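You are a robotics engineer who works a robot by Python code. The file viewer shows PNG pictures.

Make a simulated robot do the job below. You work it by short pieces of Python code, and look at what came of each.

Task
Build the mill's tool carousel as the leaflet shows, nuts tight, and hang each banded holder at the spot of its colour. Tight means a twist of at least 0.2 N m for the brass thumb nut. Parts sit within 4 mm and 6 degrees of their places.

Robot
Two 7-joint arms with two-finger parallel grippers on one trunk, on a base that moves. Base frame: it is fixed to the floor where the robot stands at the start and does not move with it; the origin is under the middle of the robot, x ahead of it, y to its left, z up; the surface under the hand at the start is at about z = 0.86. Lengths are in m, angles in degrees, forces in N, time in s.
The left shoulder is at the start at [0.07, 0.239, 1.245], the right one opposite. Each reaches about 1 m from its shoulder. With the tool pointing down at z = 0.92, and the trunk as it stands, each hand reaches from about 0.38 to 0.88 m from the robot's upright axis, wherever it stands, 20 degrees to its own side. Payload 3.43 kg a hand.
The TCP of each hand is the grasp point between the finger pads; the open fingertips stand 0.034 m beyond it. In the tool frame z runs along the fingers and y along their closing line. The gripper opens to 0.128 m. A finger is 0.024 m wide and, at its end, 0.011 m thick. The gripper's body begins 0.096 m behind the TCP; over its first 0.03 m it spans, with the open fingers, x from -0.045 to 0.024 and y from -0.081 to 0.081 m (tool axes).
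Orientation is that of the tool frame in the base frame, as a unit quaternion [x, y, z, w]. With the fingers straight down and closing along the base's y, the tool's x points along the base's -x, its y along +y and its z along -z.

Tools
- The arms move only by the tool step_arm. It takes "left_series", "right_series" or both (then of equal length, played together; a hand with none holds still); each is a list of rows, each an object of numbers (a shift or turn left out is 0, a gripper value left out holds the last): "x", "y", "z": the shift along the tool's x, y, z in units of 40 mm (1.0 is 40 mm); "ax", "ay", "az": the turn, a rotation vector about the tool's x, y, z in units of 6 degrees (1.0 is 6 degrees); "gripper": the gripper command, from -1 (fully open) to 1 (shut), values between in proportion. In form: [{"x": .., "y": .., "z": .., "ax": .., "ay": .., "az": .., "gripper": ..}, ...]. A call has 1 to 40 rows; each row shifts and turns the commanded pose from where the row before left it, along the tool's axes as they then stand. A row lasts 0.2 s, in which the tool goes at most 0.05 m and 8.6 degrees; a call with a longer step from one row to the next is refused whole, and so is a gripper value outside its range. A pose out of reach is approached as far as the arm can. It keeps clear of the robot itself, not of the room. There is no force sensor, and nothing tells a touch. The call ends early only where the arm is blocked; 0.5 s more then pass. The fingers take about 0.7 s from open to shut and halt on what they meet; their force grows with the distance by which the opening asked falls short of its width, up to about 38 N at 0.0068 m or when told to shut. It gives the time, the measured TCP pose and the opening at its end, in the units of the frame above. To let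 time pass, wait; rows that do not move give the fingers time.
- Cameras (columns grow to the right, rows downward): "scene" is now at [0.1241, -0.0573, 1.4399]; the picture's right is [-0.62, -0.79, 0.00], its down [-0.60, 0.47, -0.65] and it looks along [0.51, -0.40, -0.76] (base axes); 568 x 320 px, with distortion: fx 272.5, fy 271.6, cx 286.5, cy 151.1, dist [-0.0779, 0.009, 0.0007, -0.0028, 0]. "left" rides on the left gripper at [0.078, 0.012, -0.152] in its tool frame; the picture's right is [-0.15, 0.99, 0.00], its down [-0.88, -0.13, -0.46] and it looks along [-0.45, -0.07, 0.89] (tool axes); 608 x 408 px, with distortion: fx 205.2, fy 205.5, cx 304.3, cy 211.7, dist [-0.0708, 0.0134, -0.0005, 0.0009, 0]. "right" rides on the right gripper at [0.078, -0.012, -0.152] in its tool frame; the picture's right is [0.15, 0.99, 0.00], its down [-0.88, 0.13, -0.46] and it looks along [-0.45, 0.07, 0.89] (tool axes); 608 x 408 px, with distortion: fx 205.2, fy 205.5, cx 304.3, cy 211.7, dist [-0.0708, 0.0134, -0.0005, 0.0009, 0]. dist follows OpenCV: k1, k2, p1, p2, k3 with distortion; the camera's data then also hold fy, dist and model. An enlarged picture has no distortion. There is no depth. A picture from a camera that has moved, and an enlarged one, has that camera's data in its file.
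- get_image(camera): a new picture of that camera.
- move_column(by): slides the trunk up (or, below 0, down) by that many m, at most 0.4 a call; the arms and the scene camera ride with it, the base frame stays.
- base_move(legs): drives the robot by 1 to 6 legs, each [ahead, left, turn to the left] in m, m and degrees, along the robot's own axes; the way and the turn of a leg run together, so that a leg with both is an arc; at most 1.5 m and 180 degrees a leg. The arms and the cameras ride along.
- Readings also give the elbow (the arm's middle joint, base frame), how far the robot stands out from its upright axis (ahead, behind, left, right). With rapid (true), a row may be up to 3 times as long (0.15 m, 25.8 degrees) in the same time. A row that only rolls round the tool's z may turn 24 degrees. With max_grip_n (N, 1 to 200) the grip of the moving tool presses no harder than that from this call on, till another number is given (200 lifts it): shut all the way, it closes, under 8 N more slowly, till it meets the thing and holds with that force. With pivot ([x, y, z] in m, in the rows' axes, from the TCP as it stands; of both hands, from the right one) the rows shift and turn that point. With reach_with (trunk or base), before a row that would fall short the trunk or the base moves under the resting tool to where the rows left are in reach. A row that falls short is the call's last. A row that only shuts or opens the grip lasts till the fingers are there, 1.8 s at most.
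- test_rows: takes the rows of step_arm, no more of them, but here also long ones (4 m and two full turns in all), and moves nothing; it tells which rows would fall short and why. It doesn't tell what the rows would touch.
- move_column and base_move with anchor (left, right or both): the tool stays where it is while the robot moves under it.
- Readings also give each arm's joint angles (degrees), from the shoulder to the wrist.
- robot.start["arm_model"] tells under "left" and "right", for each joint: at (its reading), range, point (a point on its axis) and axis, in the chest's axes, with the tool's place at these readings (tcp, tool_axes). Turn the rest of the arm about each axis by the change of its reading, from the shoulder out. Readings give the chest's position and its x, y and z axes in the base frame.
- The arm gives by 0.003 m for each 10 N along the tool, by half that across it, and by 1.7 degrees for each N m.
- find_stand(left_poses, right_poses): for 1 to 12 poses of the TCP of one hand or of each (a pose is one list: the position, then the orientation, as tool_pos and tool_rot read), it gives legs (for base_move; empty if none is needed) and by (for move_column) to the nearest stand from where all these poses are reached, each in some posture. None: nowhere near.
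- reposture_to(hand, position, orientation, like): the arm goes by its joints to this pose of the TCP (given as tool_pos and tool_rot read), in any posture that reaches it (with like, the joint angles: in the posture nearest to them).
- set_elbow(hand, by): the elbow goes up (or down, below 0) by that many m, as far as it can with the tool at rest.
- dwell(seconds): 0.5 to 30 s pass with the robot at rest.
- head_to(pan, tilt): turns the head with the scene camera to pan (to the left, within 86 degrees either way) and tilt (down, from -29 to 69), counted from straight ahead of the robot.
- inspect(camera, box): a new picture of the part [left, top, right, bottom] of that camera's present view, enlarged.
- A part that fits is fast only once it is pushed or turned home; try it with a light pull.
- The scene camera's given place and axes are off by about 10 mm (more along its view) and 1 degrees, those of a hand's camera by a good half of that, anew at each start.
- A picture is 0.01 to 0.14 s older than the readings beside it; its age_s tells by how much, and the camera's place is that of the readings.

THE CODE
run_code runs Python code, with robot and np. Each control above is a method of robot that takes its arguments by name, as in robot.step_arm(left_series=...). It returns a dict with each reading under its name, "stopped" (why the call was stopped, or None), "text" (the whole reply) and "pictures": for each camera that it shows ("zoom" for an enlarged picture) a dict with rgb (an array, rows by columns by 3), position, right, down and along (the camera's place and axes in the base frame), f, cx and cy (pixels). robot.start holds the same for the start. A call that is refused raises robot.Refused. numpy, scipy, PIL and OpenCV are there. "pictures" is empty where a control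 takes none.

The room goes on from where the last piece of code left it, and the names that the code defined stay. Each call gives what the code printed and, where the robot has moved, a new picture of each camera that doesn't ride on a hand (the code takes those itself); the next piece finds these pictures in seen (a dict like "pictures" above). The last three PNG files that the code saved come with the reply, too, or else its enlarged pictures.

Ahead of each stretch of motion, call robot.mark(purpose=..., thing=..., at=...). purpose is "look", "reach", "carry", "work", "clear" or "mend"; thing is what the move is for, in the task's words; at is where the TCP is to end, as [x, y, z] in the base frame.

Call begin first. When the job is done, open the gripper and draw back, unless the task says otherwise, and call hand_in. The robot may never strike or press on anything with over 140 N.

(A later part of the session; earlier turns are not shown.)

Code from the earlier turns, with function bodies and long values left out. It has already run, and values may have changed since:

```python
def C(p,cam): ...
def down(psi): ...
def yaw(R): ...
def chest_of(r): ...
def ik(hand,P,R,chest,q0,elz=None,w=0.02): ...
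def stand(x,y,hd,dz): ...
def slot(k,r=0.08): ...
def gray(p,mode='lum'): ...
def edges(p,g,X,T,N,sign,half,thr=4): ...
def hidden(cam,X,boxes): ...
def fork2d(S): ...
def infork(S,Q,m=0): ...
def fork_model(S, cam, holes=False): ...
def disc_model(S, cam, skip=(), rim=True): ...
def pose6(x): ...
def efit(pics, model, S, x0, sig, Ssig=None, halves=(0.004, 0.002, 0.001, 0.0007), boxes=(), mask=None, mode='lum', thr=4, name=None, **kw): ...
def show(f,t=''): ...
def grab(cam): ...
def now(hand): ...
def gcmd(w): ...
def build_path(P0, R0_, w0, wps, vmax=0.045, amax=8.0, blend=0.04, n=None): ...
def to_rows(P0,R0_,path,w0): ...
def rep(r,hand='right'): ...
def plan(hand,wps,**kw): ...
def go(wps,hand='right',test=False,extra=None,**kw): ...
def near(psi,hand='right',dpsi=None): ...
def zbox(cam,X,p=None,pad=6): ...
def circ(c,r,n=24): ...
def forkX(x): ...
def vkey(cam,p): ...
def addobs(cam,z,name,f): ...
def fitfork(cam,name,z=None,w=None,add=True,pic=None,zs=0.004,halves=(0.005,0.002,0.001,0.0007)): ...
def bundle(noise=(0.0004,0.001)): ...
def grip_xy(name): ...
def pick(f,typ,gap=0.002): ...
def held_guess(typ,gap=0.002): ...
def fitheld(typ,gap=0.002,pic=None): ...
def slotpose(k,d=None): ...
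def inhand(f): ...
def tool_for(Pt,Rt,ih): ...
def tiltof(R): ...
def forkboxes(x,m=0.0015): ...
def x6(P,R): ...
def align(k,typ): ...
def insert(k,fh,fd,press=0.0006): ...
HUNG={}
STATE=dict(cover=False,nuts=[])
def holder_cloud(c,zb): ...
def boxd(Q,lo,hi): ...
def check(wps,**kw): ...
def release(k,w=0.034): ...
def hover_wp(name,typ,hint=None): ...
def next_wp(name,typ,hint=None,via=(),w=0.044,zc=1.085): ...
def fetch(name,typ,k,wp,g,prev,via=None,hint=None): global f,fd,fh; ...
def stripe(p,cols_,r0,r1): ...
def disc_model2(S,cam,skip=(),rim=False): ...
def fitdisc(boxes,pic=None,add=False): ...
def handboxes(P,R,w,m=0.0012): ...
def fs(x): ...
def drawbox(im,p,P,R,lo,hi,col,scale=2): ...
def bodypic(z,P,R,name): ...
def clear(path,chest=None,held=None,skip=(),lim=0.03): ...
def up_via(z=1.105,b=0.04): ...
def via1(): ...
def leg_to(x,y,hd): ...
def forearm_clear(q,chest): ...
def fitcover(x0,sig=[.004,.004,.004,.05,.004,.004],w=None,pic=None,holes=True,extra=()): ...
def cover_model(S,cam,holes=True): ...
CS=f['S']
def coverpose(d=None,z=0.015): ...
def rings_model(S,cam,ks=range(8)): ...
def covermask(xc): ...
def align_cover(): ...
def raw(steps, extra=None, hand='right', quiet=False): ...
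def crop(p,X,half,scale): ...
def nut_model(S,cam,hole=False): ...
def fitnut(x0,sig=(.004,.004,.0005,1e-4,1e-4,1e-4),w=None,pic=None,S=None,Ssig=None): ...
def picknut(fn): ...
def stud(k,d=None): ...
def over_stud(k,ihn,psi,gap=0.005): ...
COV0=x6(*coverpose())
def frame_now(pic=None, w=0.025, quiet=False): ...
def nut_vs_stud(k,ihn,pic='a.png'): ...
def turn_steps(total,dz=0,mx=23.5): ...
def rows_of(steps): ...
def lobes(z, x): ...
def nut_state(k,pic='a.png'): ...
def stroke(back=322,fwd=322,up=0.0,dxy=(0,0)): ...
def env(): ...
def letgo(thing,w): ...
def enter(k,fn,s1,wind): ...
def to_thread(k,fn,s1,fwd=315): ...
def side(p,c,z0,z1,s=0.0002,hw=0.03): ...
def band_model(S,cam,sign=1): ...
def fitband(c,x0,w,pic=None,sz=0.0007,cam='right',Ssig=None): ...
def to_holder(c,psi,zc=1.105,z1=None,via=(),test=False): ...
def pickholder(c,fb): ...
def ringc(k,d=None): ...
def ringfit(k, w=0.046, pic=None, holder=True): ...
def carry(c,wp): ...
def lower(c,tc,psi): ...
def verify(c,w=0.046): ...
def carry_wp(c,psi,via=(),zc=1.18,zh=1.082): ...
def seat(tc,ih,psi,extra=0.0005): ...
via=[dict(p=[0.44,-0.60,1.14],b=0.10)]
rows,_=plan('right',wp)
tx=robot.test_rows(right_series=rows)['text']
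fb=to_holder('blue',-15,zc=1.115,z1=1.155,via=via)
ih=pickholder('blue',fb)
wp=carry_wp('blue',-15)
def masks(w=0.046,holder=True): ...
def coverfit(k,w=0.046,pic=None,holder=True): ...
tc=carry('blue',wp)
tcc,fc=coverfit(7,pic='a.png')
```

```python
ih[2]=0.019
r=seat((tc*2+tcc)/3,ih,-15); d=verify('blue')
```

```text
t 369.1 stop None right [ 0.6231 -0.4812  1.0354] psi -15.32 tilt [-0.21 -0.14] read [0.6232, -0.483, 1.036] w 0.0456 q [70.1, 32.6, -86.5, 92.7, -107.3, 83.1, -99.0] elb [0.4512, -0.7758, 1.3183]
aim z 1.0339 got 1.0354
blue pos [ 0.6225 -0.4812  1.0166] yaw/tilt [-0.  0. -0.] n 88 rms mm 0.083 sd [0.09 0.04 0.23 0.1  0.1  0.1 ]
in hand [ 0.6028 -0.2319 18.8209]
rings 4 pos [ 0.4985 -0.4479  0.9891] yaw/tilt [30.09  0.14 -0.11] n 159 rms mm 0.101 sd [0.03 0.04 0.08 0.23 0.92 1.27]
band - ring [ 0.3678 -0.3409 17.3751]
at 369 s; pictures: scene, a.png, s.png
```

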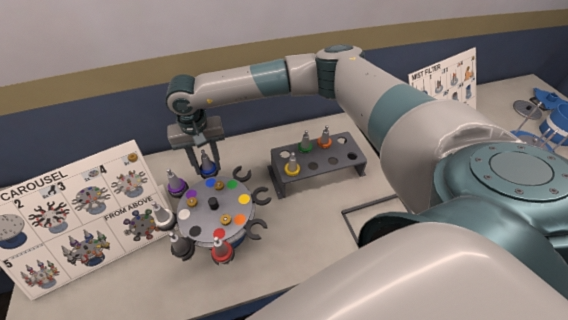

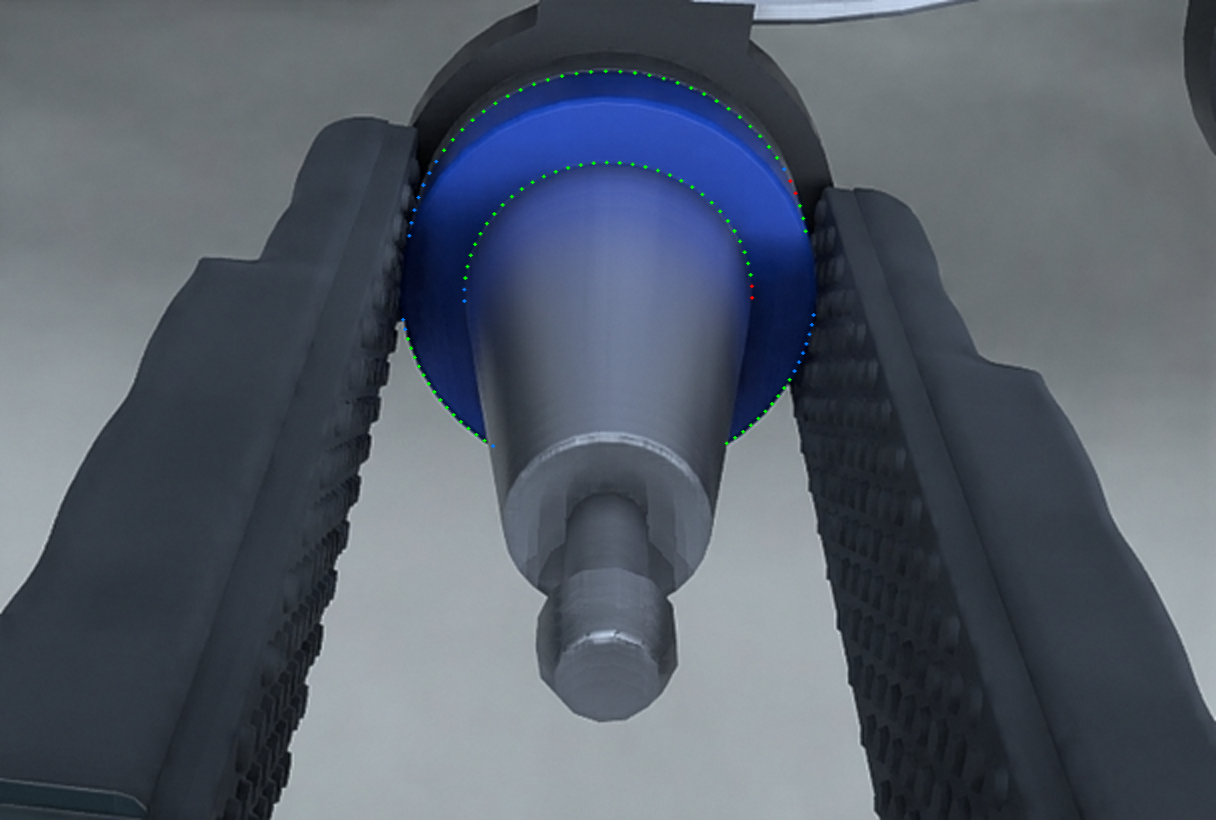

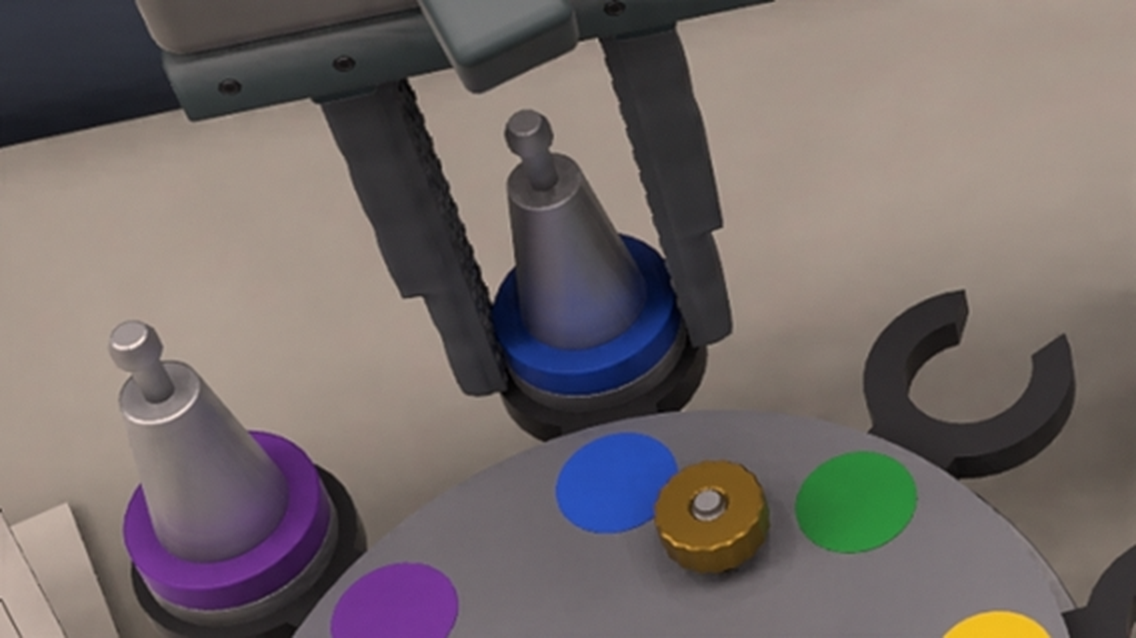

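```python
letgo('blue holder',0.056); HUNG['blue']=ringc(7)[:2]
wp=to_holder('green',-60,zc=1.115,z1=1.155,test=True); rows,_=plan('right',wp); tx=robot.test_rows(right_series=rows)['text']; print(len(rows),tx)
assert 'every row' in tx
fb=to_holder('green',-60,zc=1.115,z1=1.155)
```

```text
width 0.0558
shoulder-wrist 0.528..0.583 {('finger', 'hung_blue'): (6, (0.624, -0.481, 1.05)), ('finger', 'rack_green'): (15, (0.575, -0.794, 1.02)), ('finger', 'forks'): (16, (0.624, -0.481, 1.05))}
15 every row is in reach
shoulder-wrist 0.528..0.583 {('finger', 'hung_blue'): (6, (0.624, -0.481, 1.05)), ('finger', 'rack_green'): (15, (0.575, -0.794, 1.02)), ('finger', 'forks'): (16, (0.624, -0.481, 1.05))}
t 373.4 stop None right [ 0.5742 -0.797   1.0203] psi -59.88 tilt [ 0.01 -0.11] read [0.5748, -0.7962, 1.0195] w 0.0558 q [63.4, 66.0, -83.7, 96.8, -103.3, 73.3, -82.7] elb [0.2946, -0.9654, 1.361]
green pos [ 0.5748 -0.795   0.967 ] yaw/tilt [ 0. -0. -0.] n 106 rms mm 0.089 sd [0.06 0.06 0.22 0.1  0.1  0.1 ]
at 373 s; pictures: scene, a.png
```

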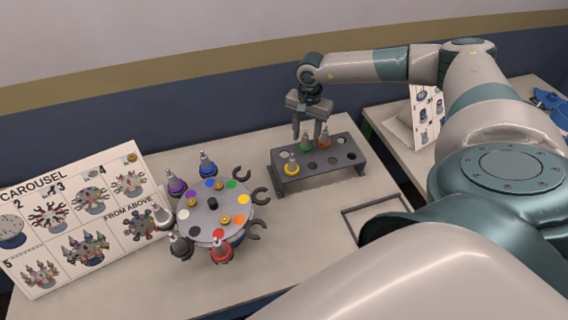

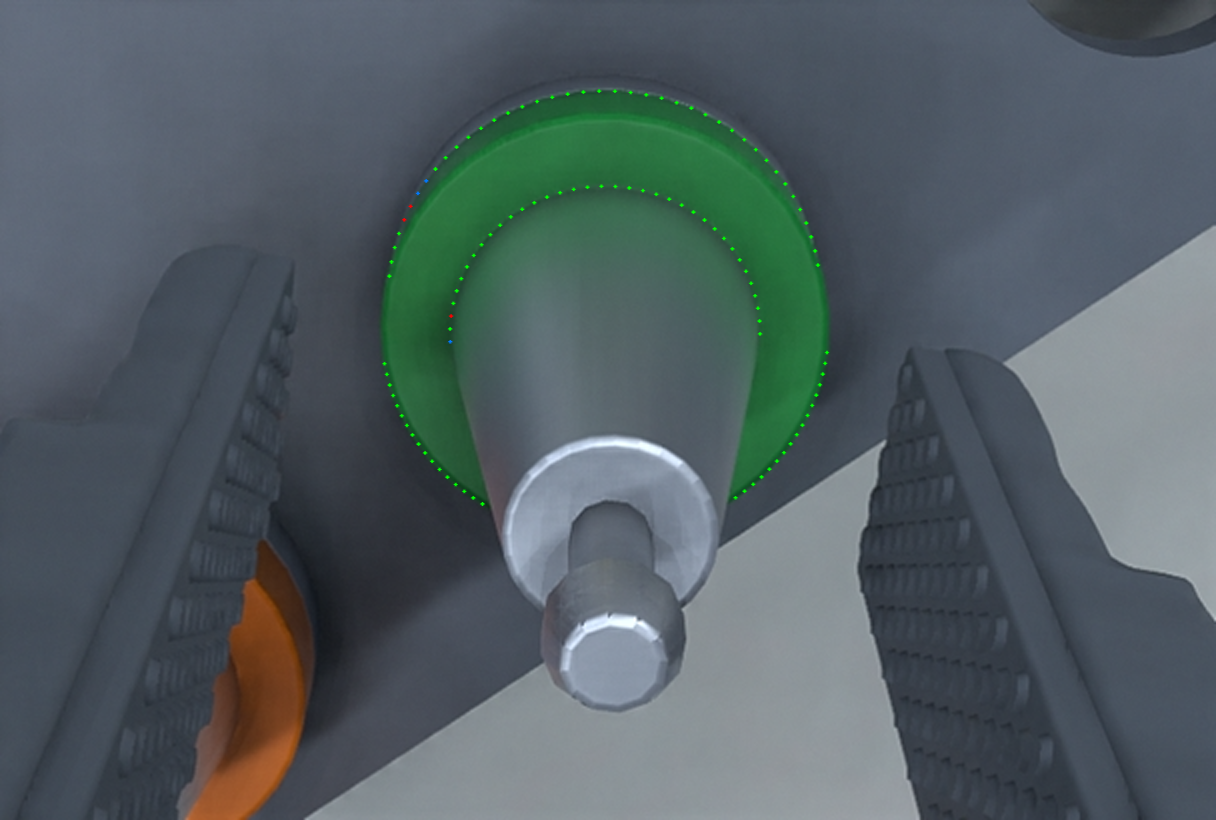

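```python
ih=pickholder('green',fb)
wp=carry_wp('green',-60)
```

```text
t 376.0 stop None right [ 0.575  -0.7932  0.9854] psi -59.82 tilt [ 0.05 -0.05] read [0.5751, -0.7941, 0.9853] w 0.0456 q [60.7, 64.0, -84.4, 93.9, -104.8, 70.2, -83.0] elb [0.3012, -0.9568, 1.3465]
green pos [ 0.5747 -0.7932  0.9665] yaw/tilt [ 0. -0. -0.] n 88 rms mm 0.090 sd [0.06 0.07 0.22 0.1  0.1  0.1 ]
band top in tool [ 0.1932 -0.2256 18.8334]
shoulder-wrist 0.488..0.576 {('held', 'rack'): (0, (0.575, -0.793, 0.992)), ('held', 'forks'): (0, (0.563, -0.559, 1.12)), ('held', 'disc'): (1, (0.563, -0.559, 1.109)), ('finger', 'rack'): (9, (0.575, -0.793, 0.992)), ('held', 'rack_orange'): (17, (0.575, -0.793, 0.992)), ('finger', 'rack_orange'): (25, (0.575, -0.793, 0.992)), ('held', 'rack_yellow'): (29, (0.571, -0.715, 1.185))}
18 rows: every row is in reach
at 376 s; pictures: scene, a.png
```

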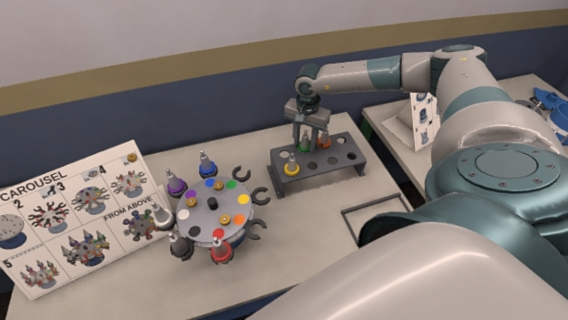

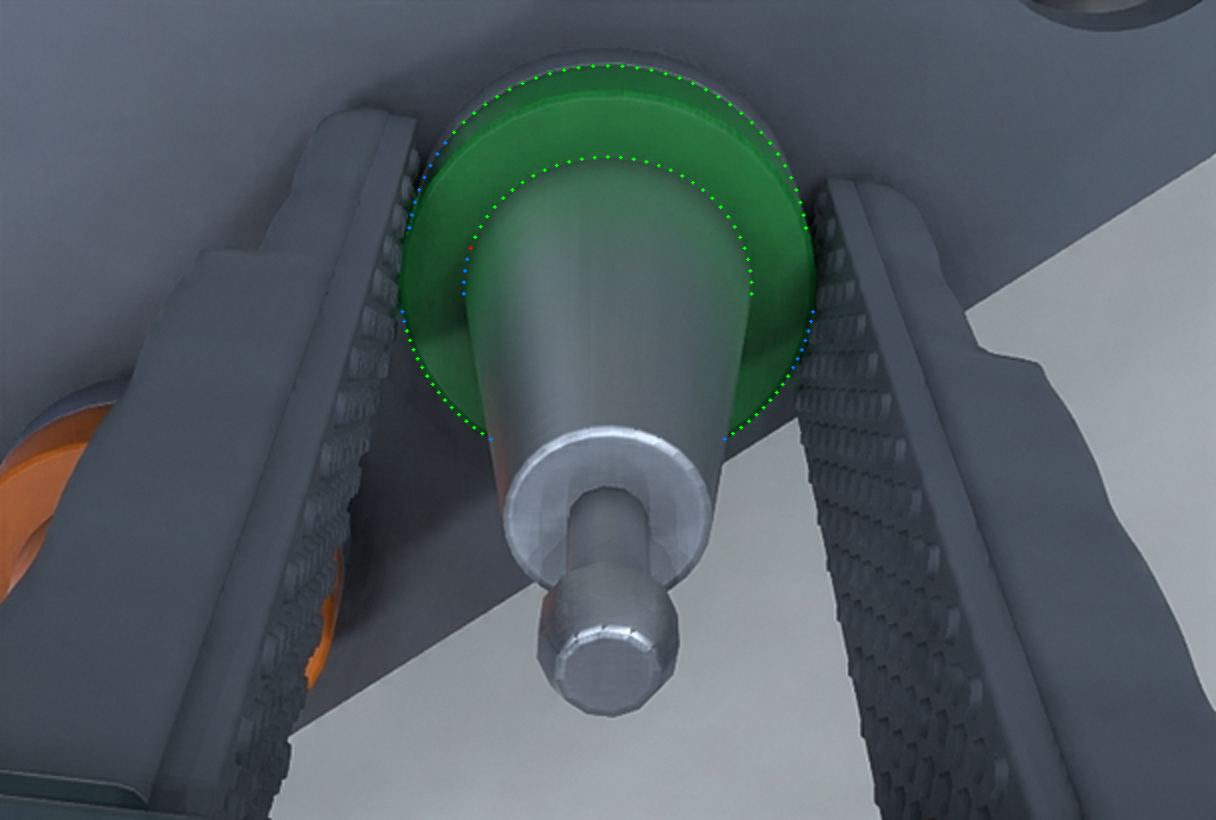

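```python
wp=carry_wp('green',-60,zc=1.168)
tc=carry('green',wp)
tcc,fc=coverfit(6); print(tc,tcc,(tcc-tc)*1e3)
```

```text
shoulder-wrist 0.489..0.576 {('held', 'rack'): (0, (0.575, -0.793, 0.992)), ('held', 'forks'): (0, (0.563, -0.559, 1.121)), ('held', 'disc'): (1, (0.563, -0.559, 1.109)), ('finger', 'rack'): (9, (0.575, -0.793, 0.992)), ('held', 'rack_orange'): (17, (0.575, -0.793, 0.992)), ('held', 'rack_yellow'): (20, (0.571, -0.712, 1.173)), ('finger', 'rack_orange'): (25, (0.575, -0.793, 0.992))}
17 rows: every row is in reach
t 379.9 stop None right [ 0.5628 -0.5591  1.0812] psi -60.00 tilt [-0.07 -0.05] read [0.5633, -0.5582, 1.0815] w 0.0456 q [70.8, 45.9, -83.7, 110.0, -105.3, 87.3, -51.1] elb [0.4065, -0.8613, 1.3432]
rings 5 pos [ 0.4979 -0.4487  0.9889] yaw/tilt [30.14 -0.02 -0.14] n 214 rms mm 0.140 sd [0.04 0.02 0.11 0.25 1.36 0.88]
err mm [ -0.4407  -0.3377 -13.2758]
cover pos [ 0.4975 -0.4481  1.0047] yaw/tilt [29.8   0.06 -0.05] n 121 rms mm 0.086 sd [0.03 0.03 0.07 0.32 1.44 1.22]
[ 0.5621 -0.5594  0.9991] [ 0.5611 -0.5592  0.9996] [-1.0053  0.1858  0.5265]
at 380 s; pictures: scene, r.png, s.png
```

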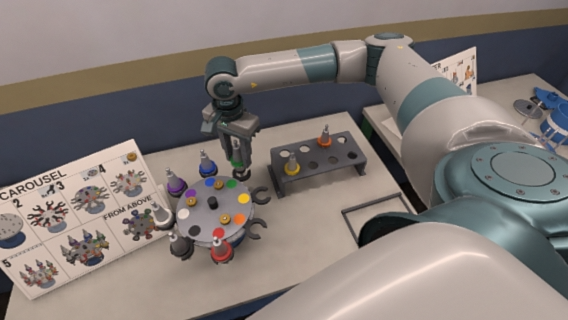

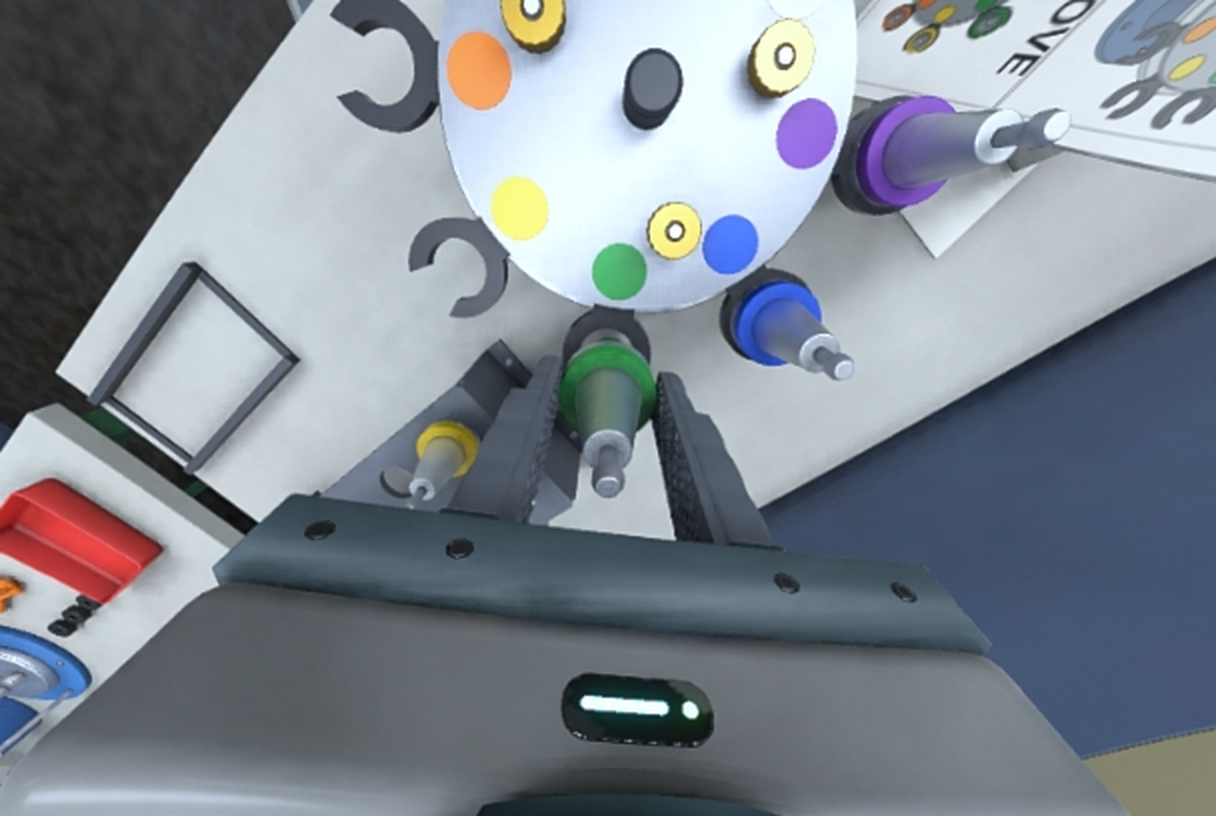

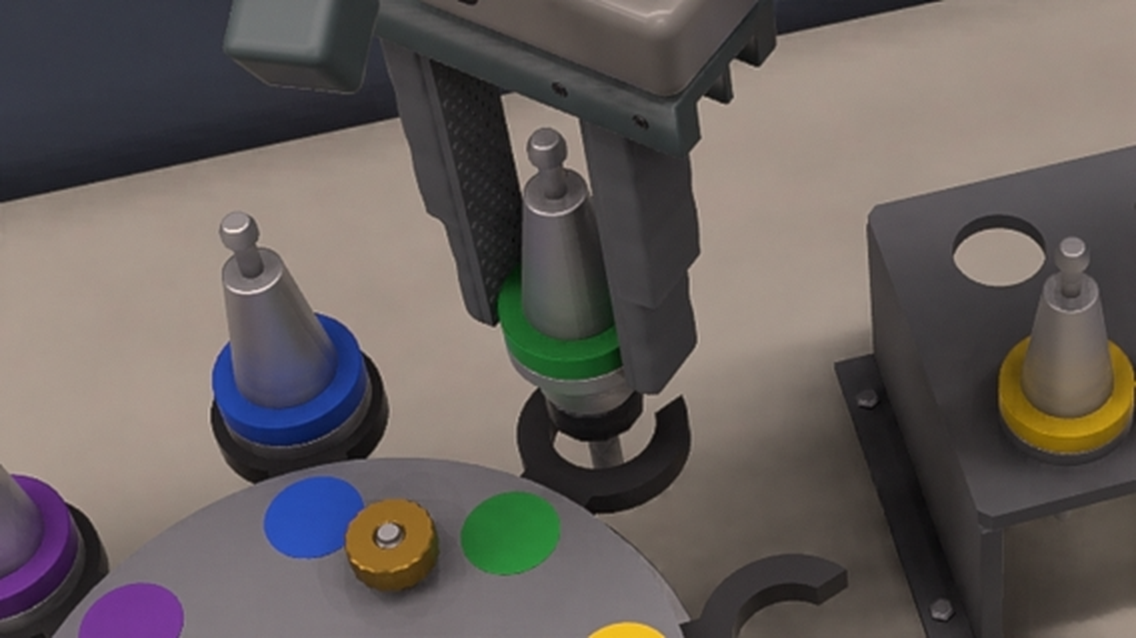

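```python
r=seat((tc*2+tcc)/3,ih,-60); d=verify('green')
```

```text
t 381.8 stop None right [ 0.5636 -0.5602  1.0362] psi -59.87 tilt [-0.14 -0.02] read [0.5629, -0.5602, 1.0357] w 0.0456 q [67.0, 45.1, -85.2, 107.4, -109.2, 83.7, -52.2] elb [0.4031, -0.8571, 1.3226]
aim z 1.0343 got 1.0362
green pos [ 0.5634 -0.5602  1.017 ] yaw/tilt [ 0. -0. -0.] n 87 rms mm 0.083 sd [0.06 0.07 0.22 0.1  0.1  0.1 ]
in hand [ 0.1292 -0.2267 19.1121]
rings 4 pos [ 0.4989 -0.4492  0.9897] yaw/tilt [30.27 -0.05 -0.24] n 172 rms mm 0.145 sd [0.06 0.03 0.11 0.32 1.33 0.93]
band - ring [ 0.0047 -0.4625 17.0168]
at 382 s; pictures: scene, a.png, s.png
```

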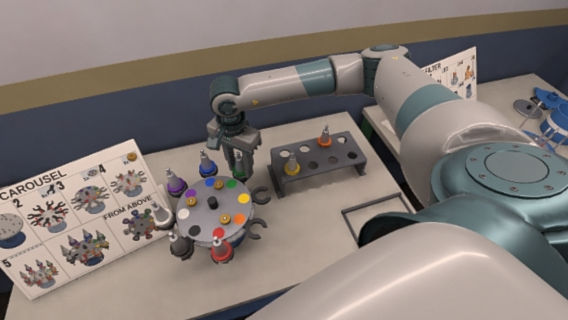

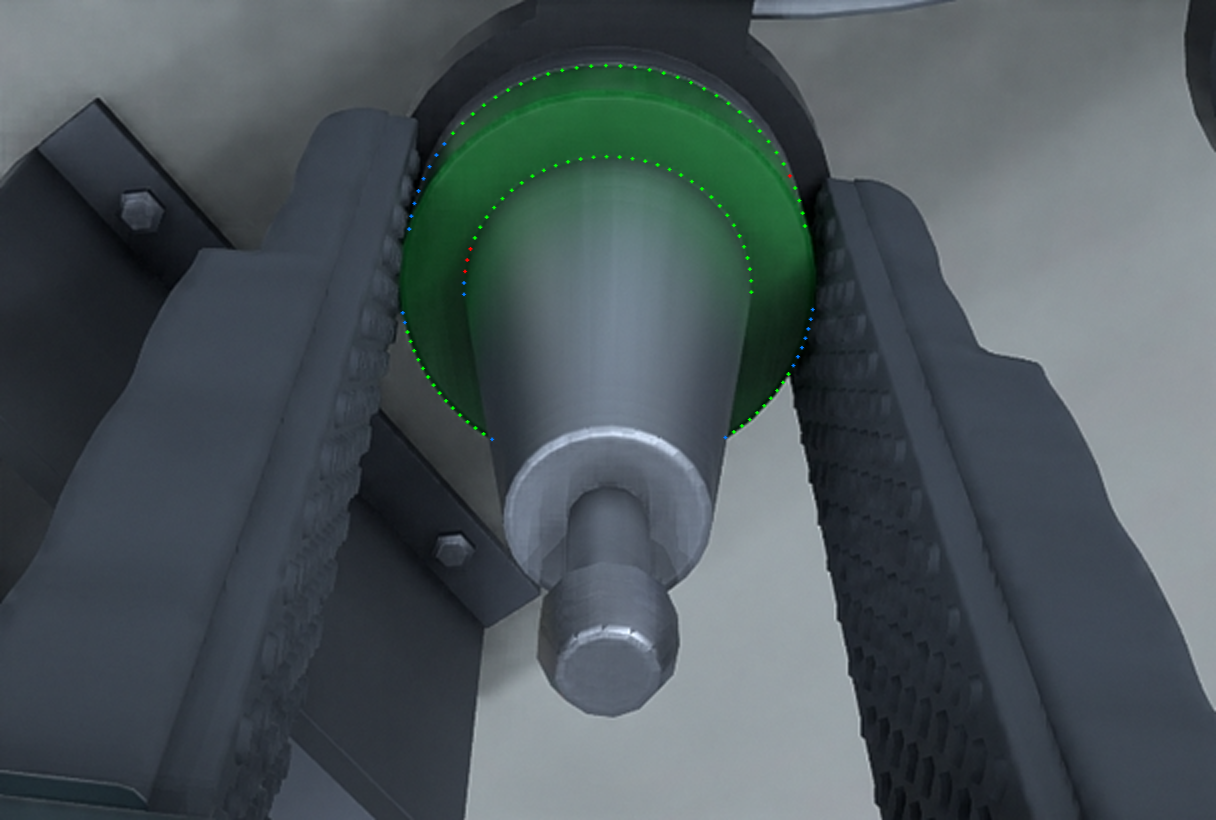

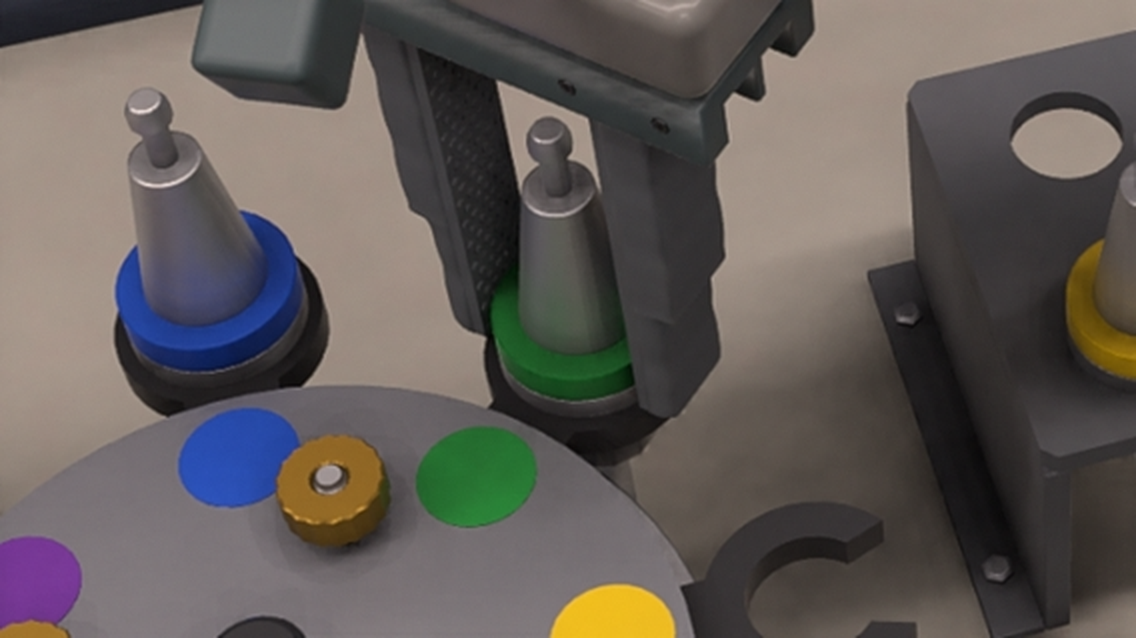

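```python
letgo('green holder',0.056); HUNG['green']=ringc(6)[:2]
wp=to_holder('yellow',-95,zc=1.115,z1=1.155,test=True); rows,_=plan('right',wp); tx=robot.test_rows(right_series=rows)['text']; print(len(rows),tx)
assert 'every row' in tx
fb=to_holder('yellow',-95,zc=1.115,z1=1.155)
```

```text
width 0.056
shoulder-wrist 0.464..0.512 {('finger', 'hung_green'): (4, (0.562, -0.56, 1.047)), ('finger', 'forks'): (14, (0.562, -0.56, 1.047)), ('finger', 'rack_yellow'): (15, (0.519, -0.707, 1.02))}
13 every row is in reach
shoulder-wrist 0.464..0.512 {('finger', 'hung_green'): (4, (0.562, -0.56, 1.047)), ('finger', 'forks'): (14, (0.562, -0.56, 1.047)), ('finger', 'rack_yellow'): (15, (0.519, -0.707, 1.02))}
t 386.5 stop None right [ 0.5185 -0.7078  1.0203] psi -94.90 tilt [-0.05  0.22] read [0.5182, -0.707, 1.0204] w 0.056 q [60.8, 64.0, -83.3, 112.2, -109.5, 76.5, -30.2] elb [0.3055, -0.9583, 1.3478]
yellow pos [ 0.519  -0.7069  0.9667] yaw/tilt [ 0. -0.  0.] n 110 rms mm 0.074 sd [0.03 0.07 0.22 0.1  0.1  0.1 ]
at 387 s; pictures: scene, a.png
```

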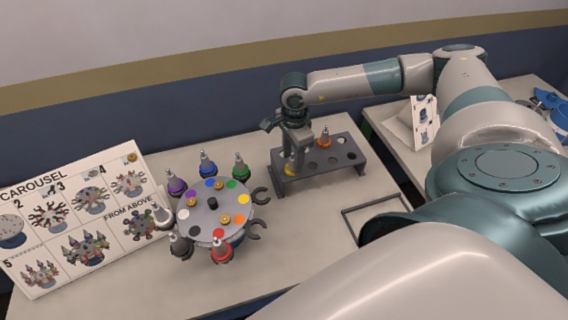

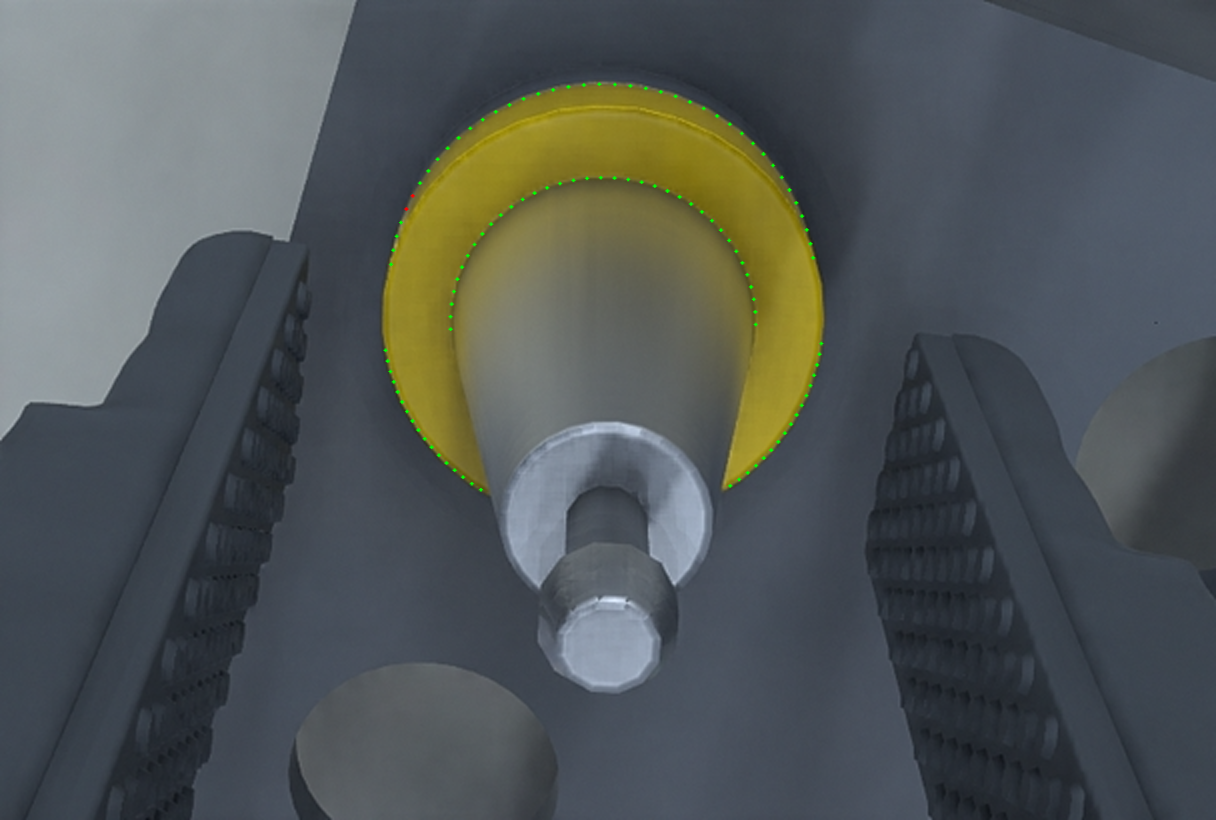

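```python
ih=pickholder('yellow',fb)
wp=carry_wp('yellow',-105,zc=1.155)
```

```text
t 389.1 stop None right [ 0.5198 -0.7056  0.9859] psi -94.96 tilt [-0.    0.28] read [0.5197, -0.7061, 0.9863] w 0.0452 q [57.9, 62.2, -84.2, 109.2, -112.0, 73.5, -30.4] elb [0.3064, -0.9488, 1.3287]
yellow pos [ 0.5194 -0.7067  0.9668] yaw/tilt [ 0. -0.  0.] n 88 rms mm 0.077 sd [0.04 0.08 0.22 0.1  0.1  0.1 ]
band top in tool [-1.2372 -0.2486 19.1174]
shoulder-wrist 0.397..0.505 {('held', 'rack'): (0, (0.52, -0.706, 0.993)), ('held', 'forks'): (0, (0.466, -0.571, 1.121)), ('held', 'disc'): (0, (0.466, -0.571, 1.109)), ('finger', 'rack'): (10, (0.52, -0.706, 0.993))}
14 rows: every row is in reach
at 389 s; pictures: scene, a.png
```

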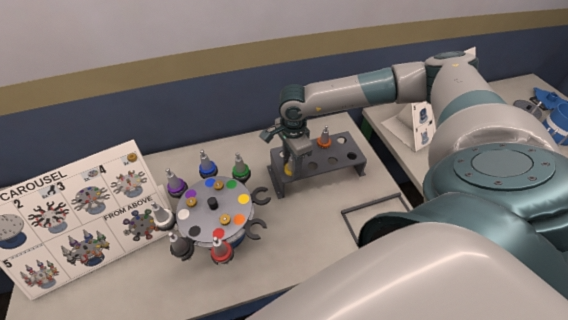

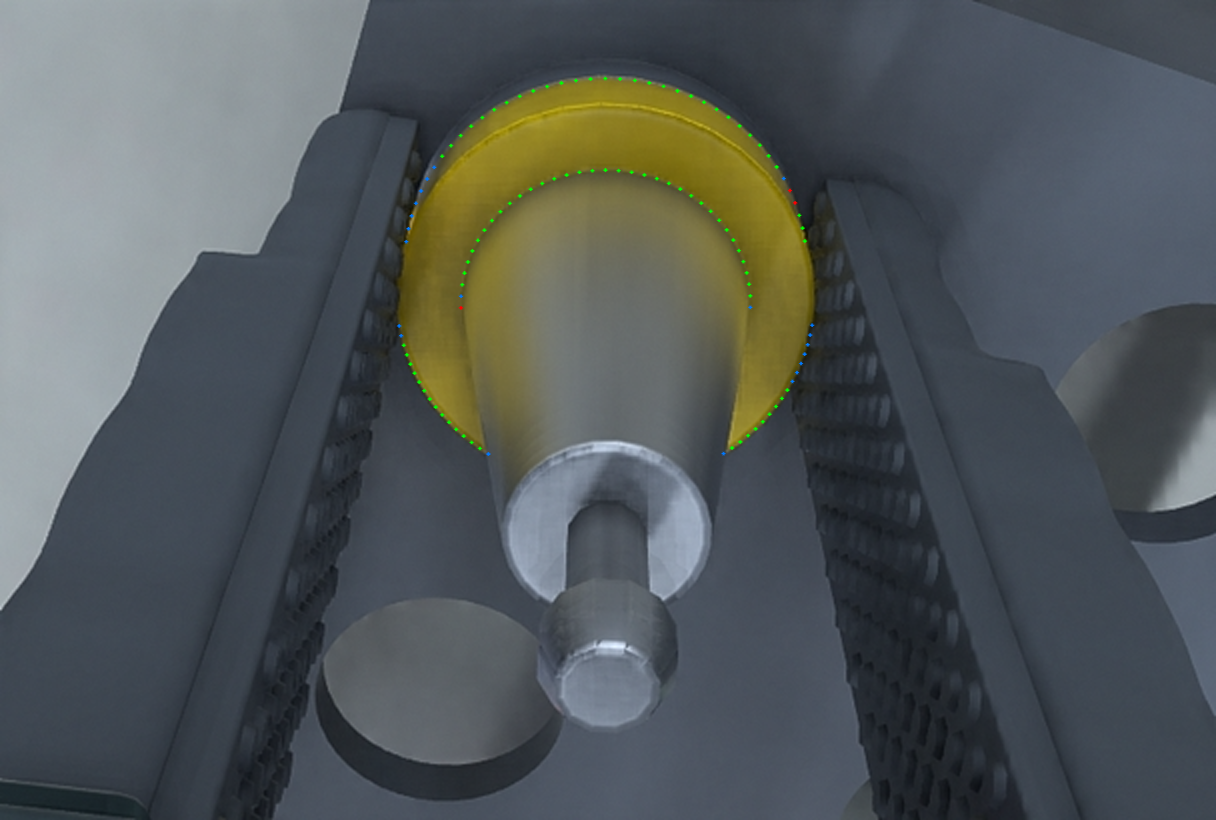

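```python
wp=carry_wp('yellow',-105,zc=1.168)
tc=carry('yellow',wp)
tcc,fc=coverfit(5); print(tc,tcc,(tcc-tc)*1e3)
```

```text
shoulder-wrist 0.396..0.505 {('held', 'rack'): (0, (0.52, -0.706, 0.993)), ('held', 'forks'): (0, (0.466, -0.571, 1.121)), ('held', 'disc'): (0, (0.466, -0.571, 1.109)), ('finger', 'rack'): (10, (0.52, -0.706, 0.993))}
15 rows: every row is in reach
t 392.7 stop None right [ 0.4657 -0.5705  1.0822] psi -105.27 tilt [-0.04 -0.15] read [0.4671, -0.5692, 1.0814] w 0.0452 q [66.0, 51.6, -82.6, 127.3, -109.0, 89.8, 5.2] elb [0.3746, -0.8952, 1.3306]
rings 5 pos [ 0.4968 -0.4489  0.9902] yaw/tilt [30.13  0.18  0.09] n 146 rms mm 0.111 sd [0.06 0.03 0.14 0.27 1.8  1.22]
err mm [ -1.1296  -0.795  -13.2541]
cover pos [ 0.4962 -0.4482  1.0056] yaw/tilt [29.8   0.03  0.01] n 120 rms mm 0.117 sd [0.03 0.03 0.08 0.32 1.54 1.14]
[ 0.464  -0.5726  0.9998] [ 0.4626 -0.5717  1.0005] [-1.3501  0.888   0.6928]
at 393 s; pictures: scene, r.png, s.png
```

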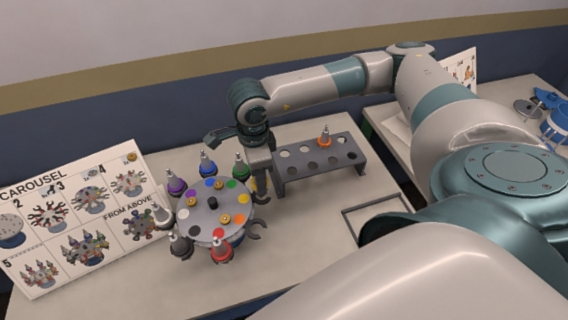

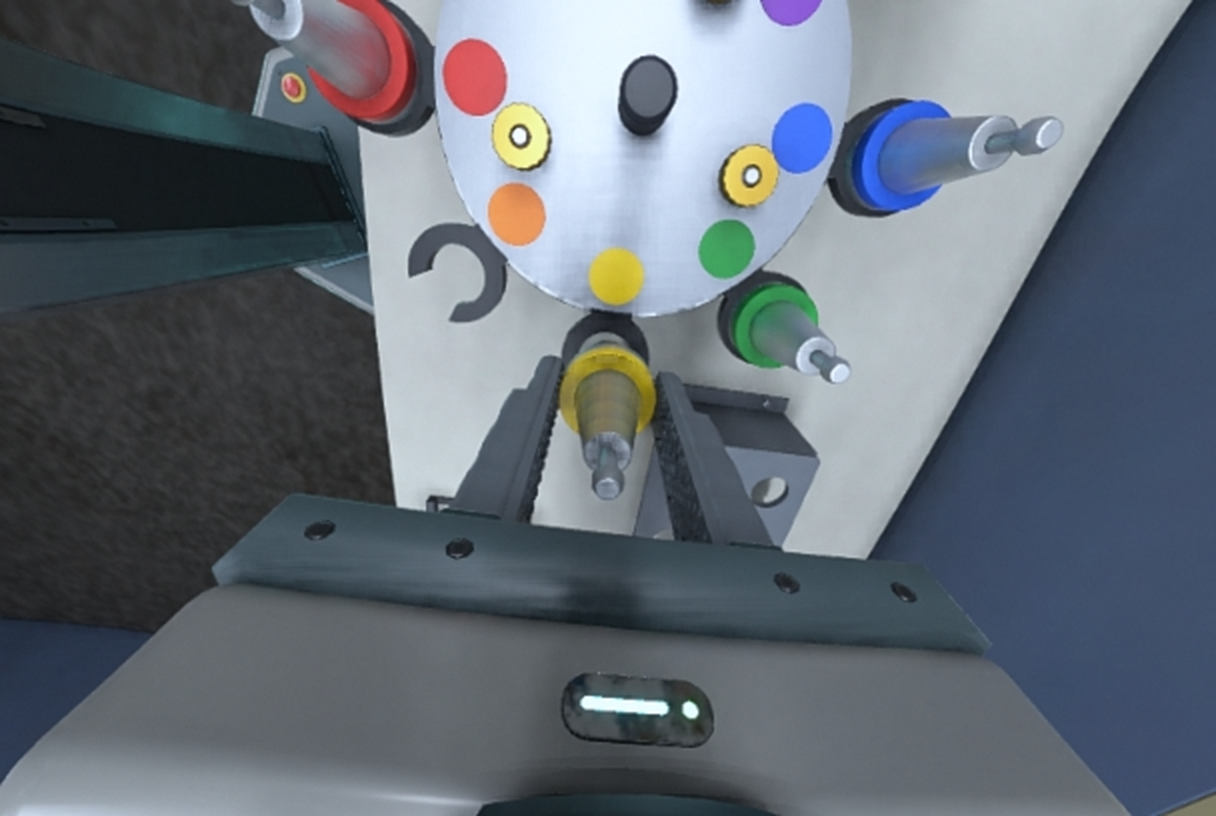

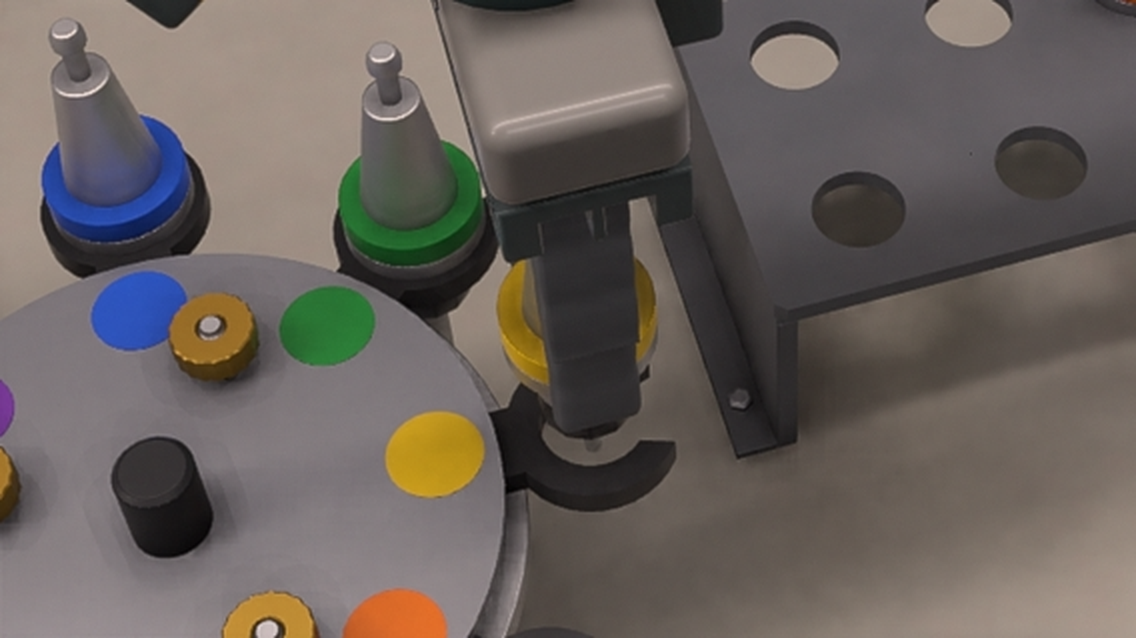

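```python
r=seat((tc*3+tcc)/4,ih,-105); d=verify('yellow')
```

```text
t 394.3 stop None right [ 0.4662 -0.5715  1.0358] psi -105.32 tilt [-0.14 -0.04] read [0.4655, -0.571, 1.0368] w 0.0452 q [62.1, 51.1, -85.4, 124.7, -114.5, 85.8, 4.3] elb [0.3676, -0.896, 1.3122]
aim z 1.0353 got 1.0358
yellow pos [ 0.4657 -0.5727  1.0165] yaw/tilt [ 0. -0.  0.] n 91 rms mm 0.072 sd [0.03 0.08 0.22 0.1  0.1  0.1 ]
in hand [-1.2684 -0.2072 19.2396]
rings 4 pos [ 0.4989 -0.4489  0.9892] yaw/tilt [30.2   0.21  0.16] n 128 rms mm 0.113 sd [0.07 0.03 0.13 0.29 1.8  1.12]
band - ring [-0.4954  0.0363 17.74  ]
at 394 s; pictures: scene, a.png, s.png
```

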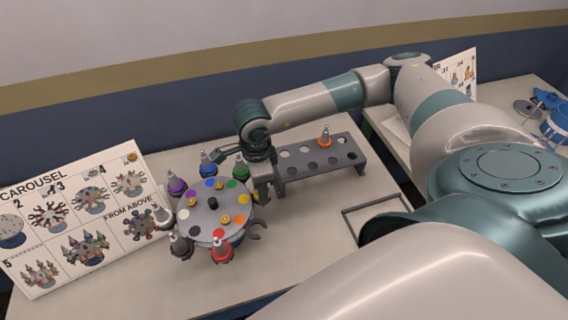

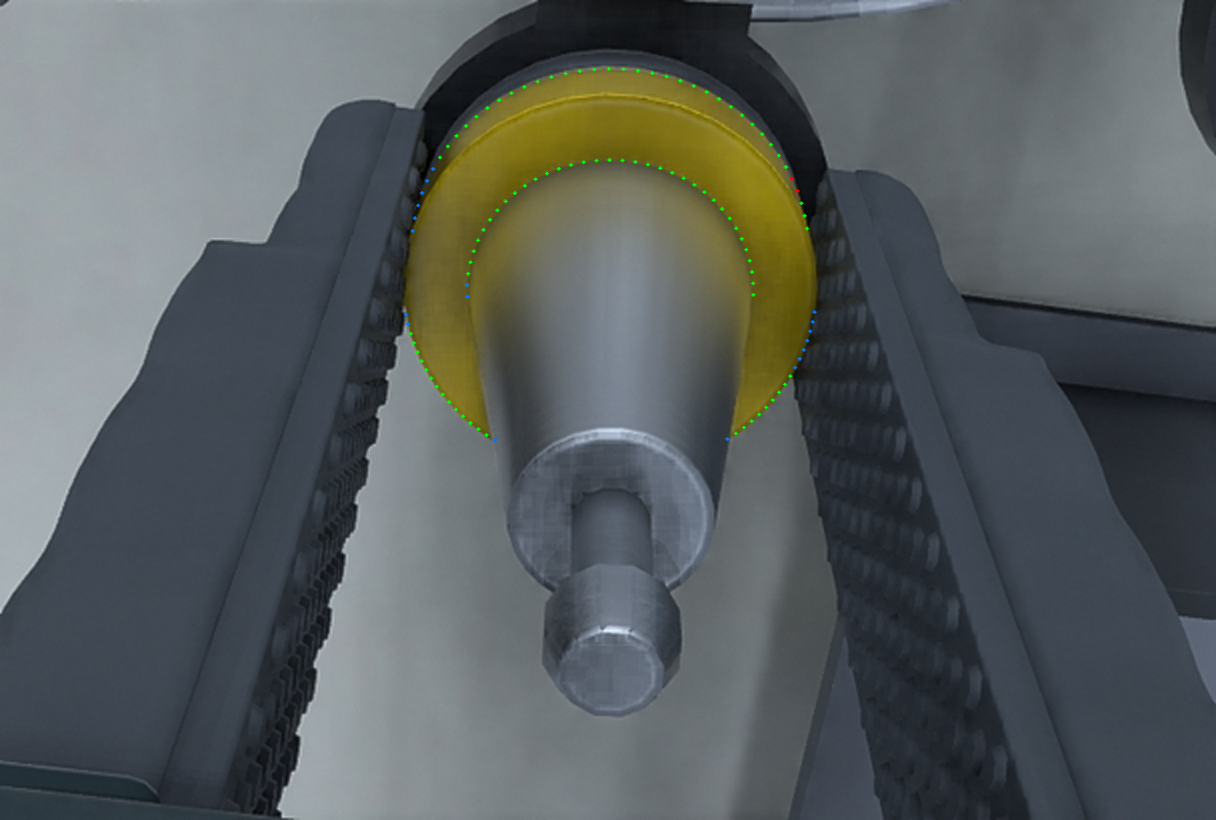

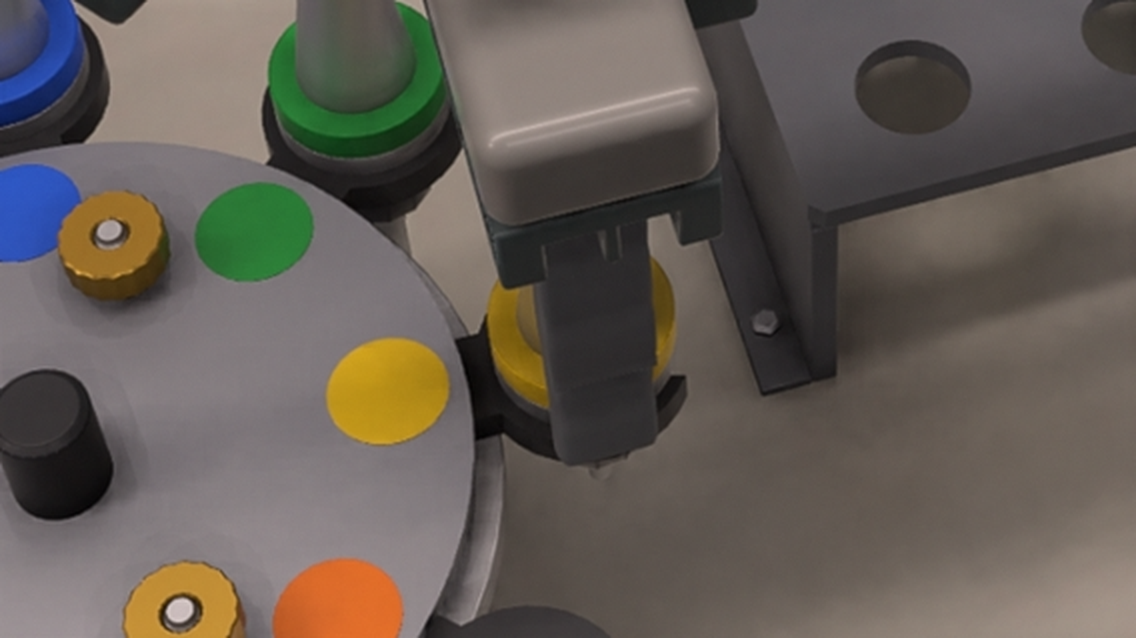

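```python
letgo('yellow holder',0.056); HUNG['yellow']=ringc(5)[:2]
wp=to_holder('orange',-130,zc=1.115,z1=1.155,test=True); rows,_=plan('right',wp); tx=robot.test_rows(right_series=rows)['text']; print(len(rows),tx)
assert 'every row' in tx
fb=to_holder('orange',-130,zc=1.115,z1=1.155)
```

```text
width 0.0558
shoulder-wrist 0.396..0.578 {('finger', 'hung_yellow'): (5, (0.466, -0.57, 1.048)), ('finger', 'forks'): (15, (0.466, -0.57, 1.048)), ('finger', 'rack_orange'): (15, (0.557, -0.862, 1.02))}
15 every row is in reach
shoulder-wrist 0.396..0.578 {('finger', 'hung_yellow'): (5, (0.466, -0.57, 1.048)), ('finger', 'forks'): (15, (0.466, -0.57, 1.048)), ('finger', 'rack_orange'): (15, (0.557, -0.862, 1.02))}
t 398.5 stop None right [ 0.5576 -0.862   1.0192] psi -129.50 tilt [0.04 0.16] read [0.5573, -0.8627, 1.021] w 0.0558 q [60.1, 71.6, -80.8, 94.1, -101.0, 71.3, -21.7] elb [0.2607, -0.9866, 1.3696]
orange pos [ 0.5572 -0.861   0.966 ] yaw/tilt [ 0. -0.  0.] n 103 rms mm 0.068 sd [0.05 0.06 0.22 0.1  0.1  0.1 ]
at 399 s; pictures: scene, a.png
```

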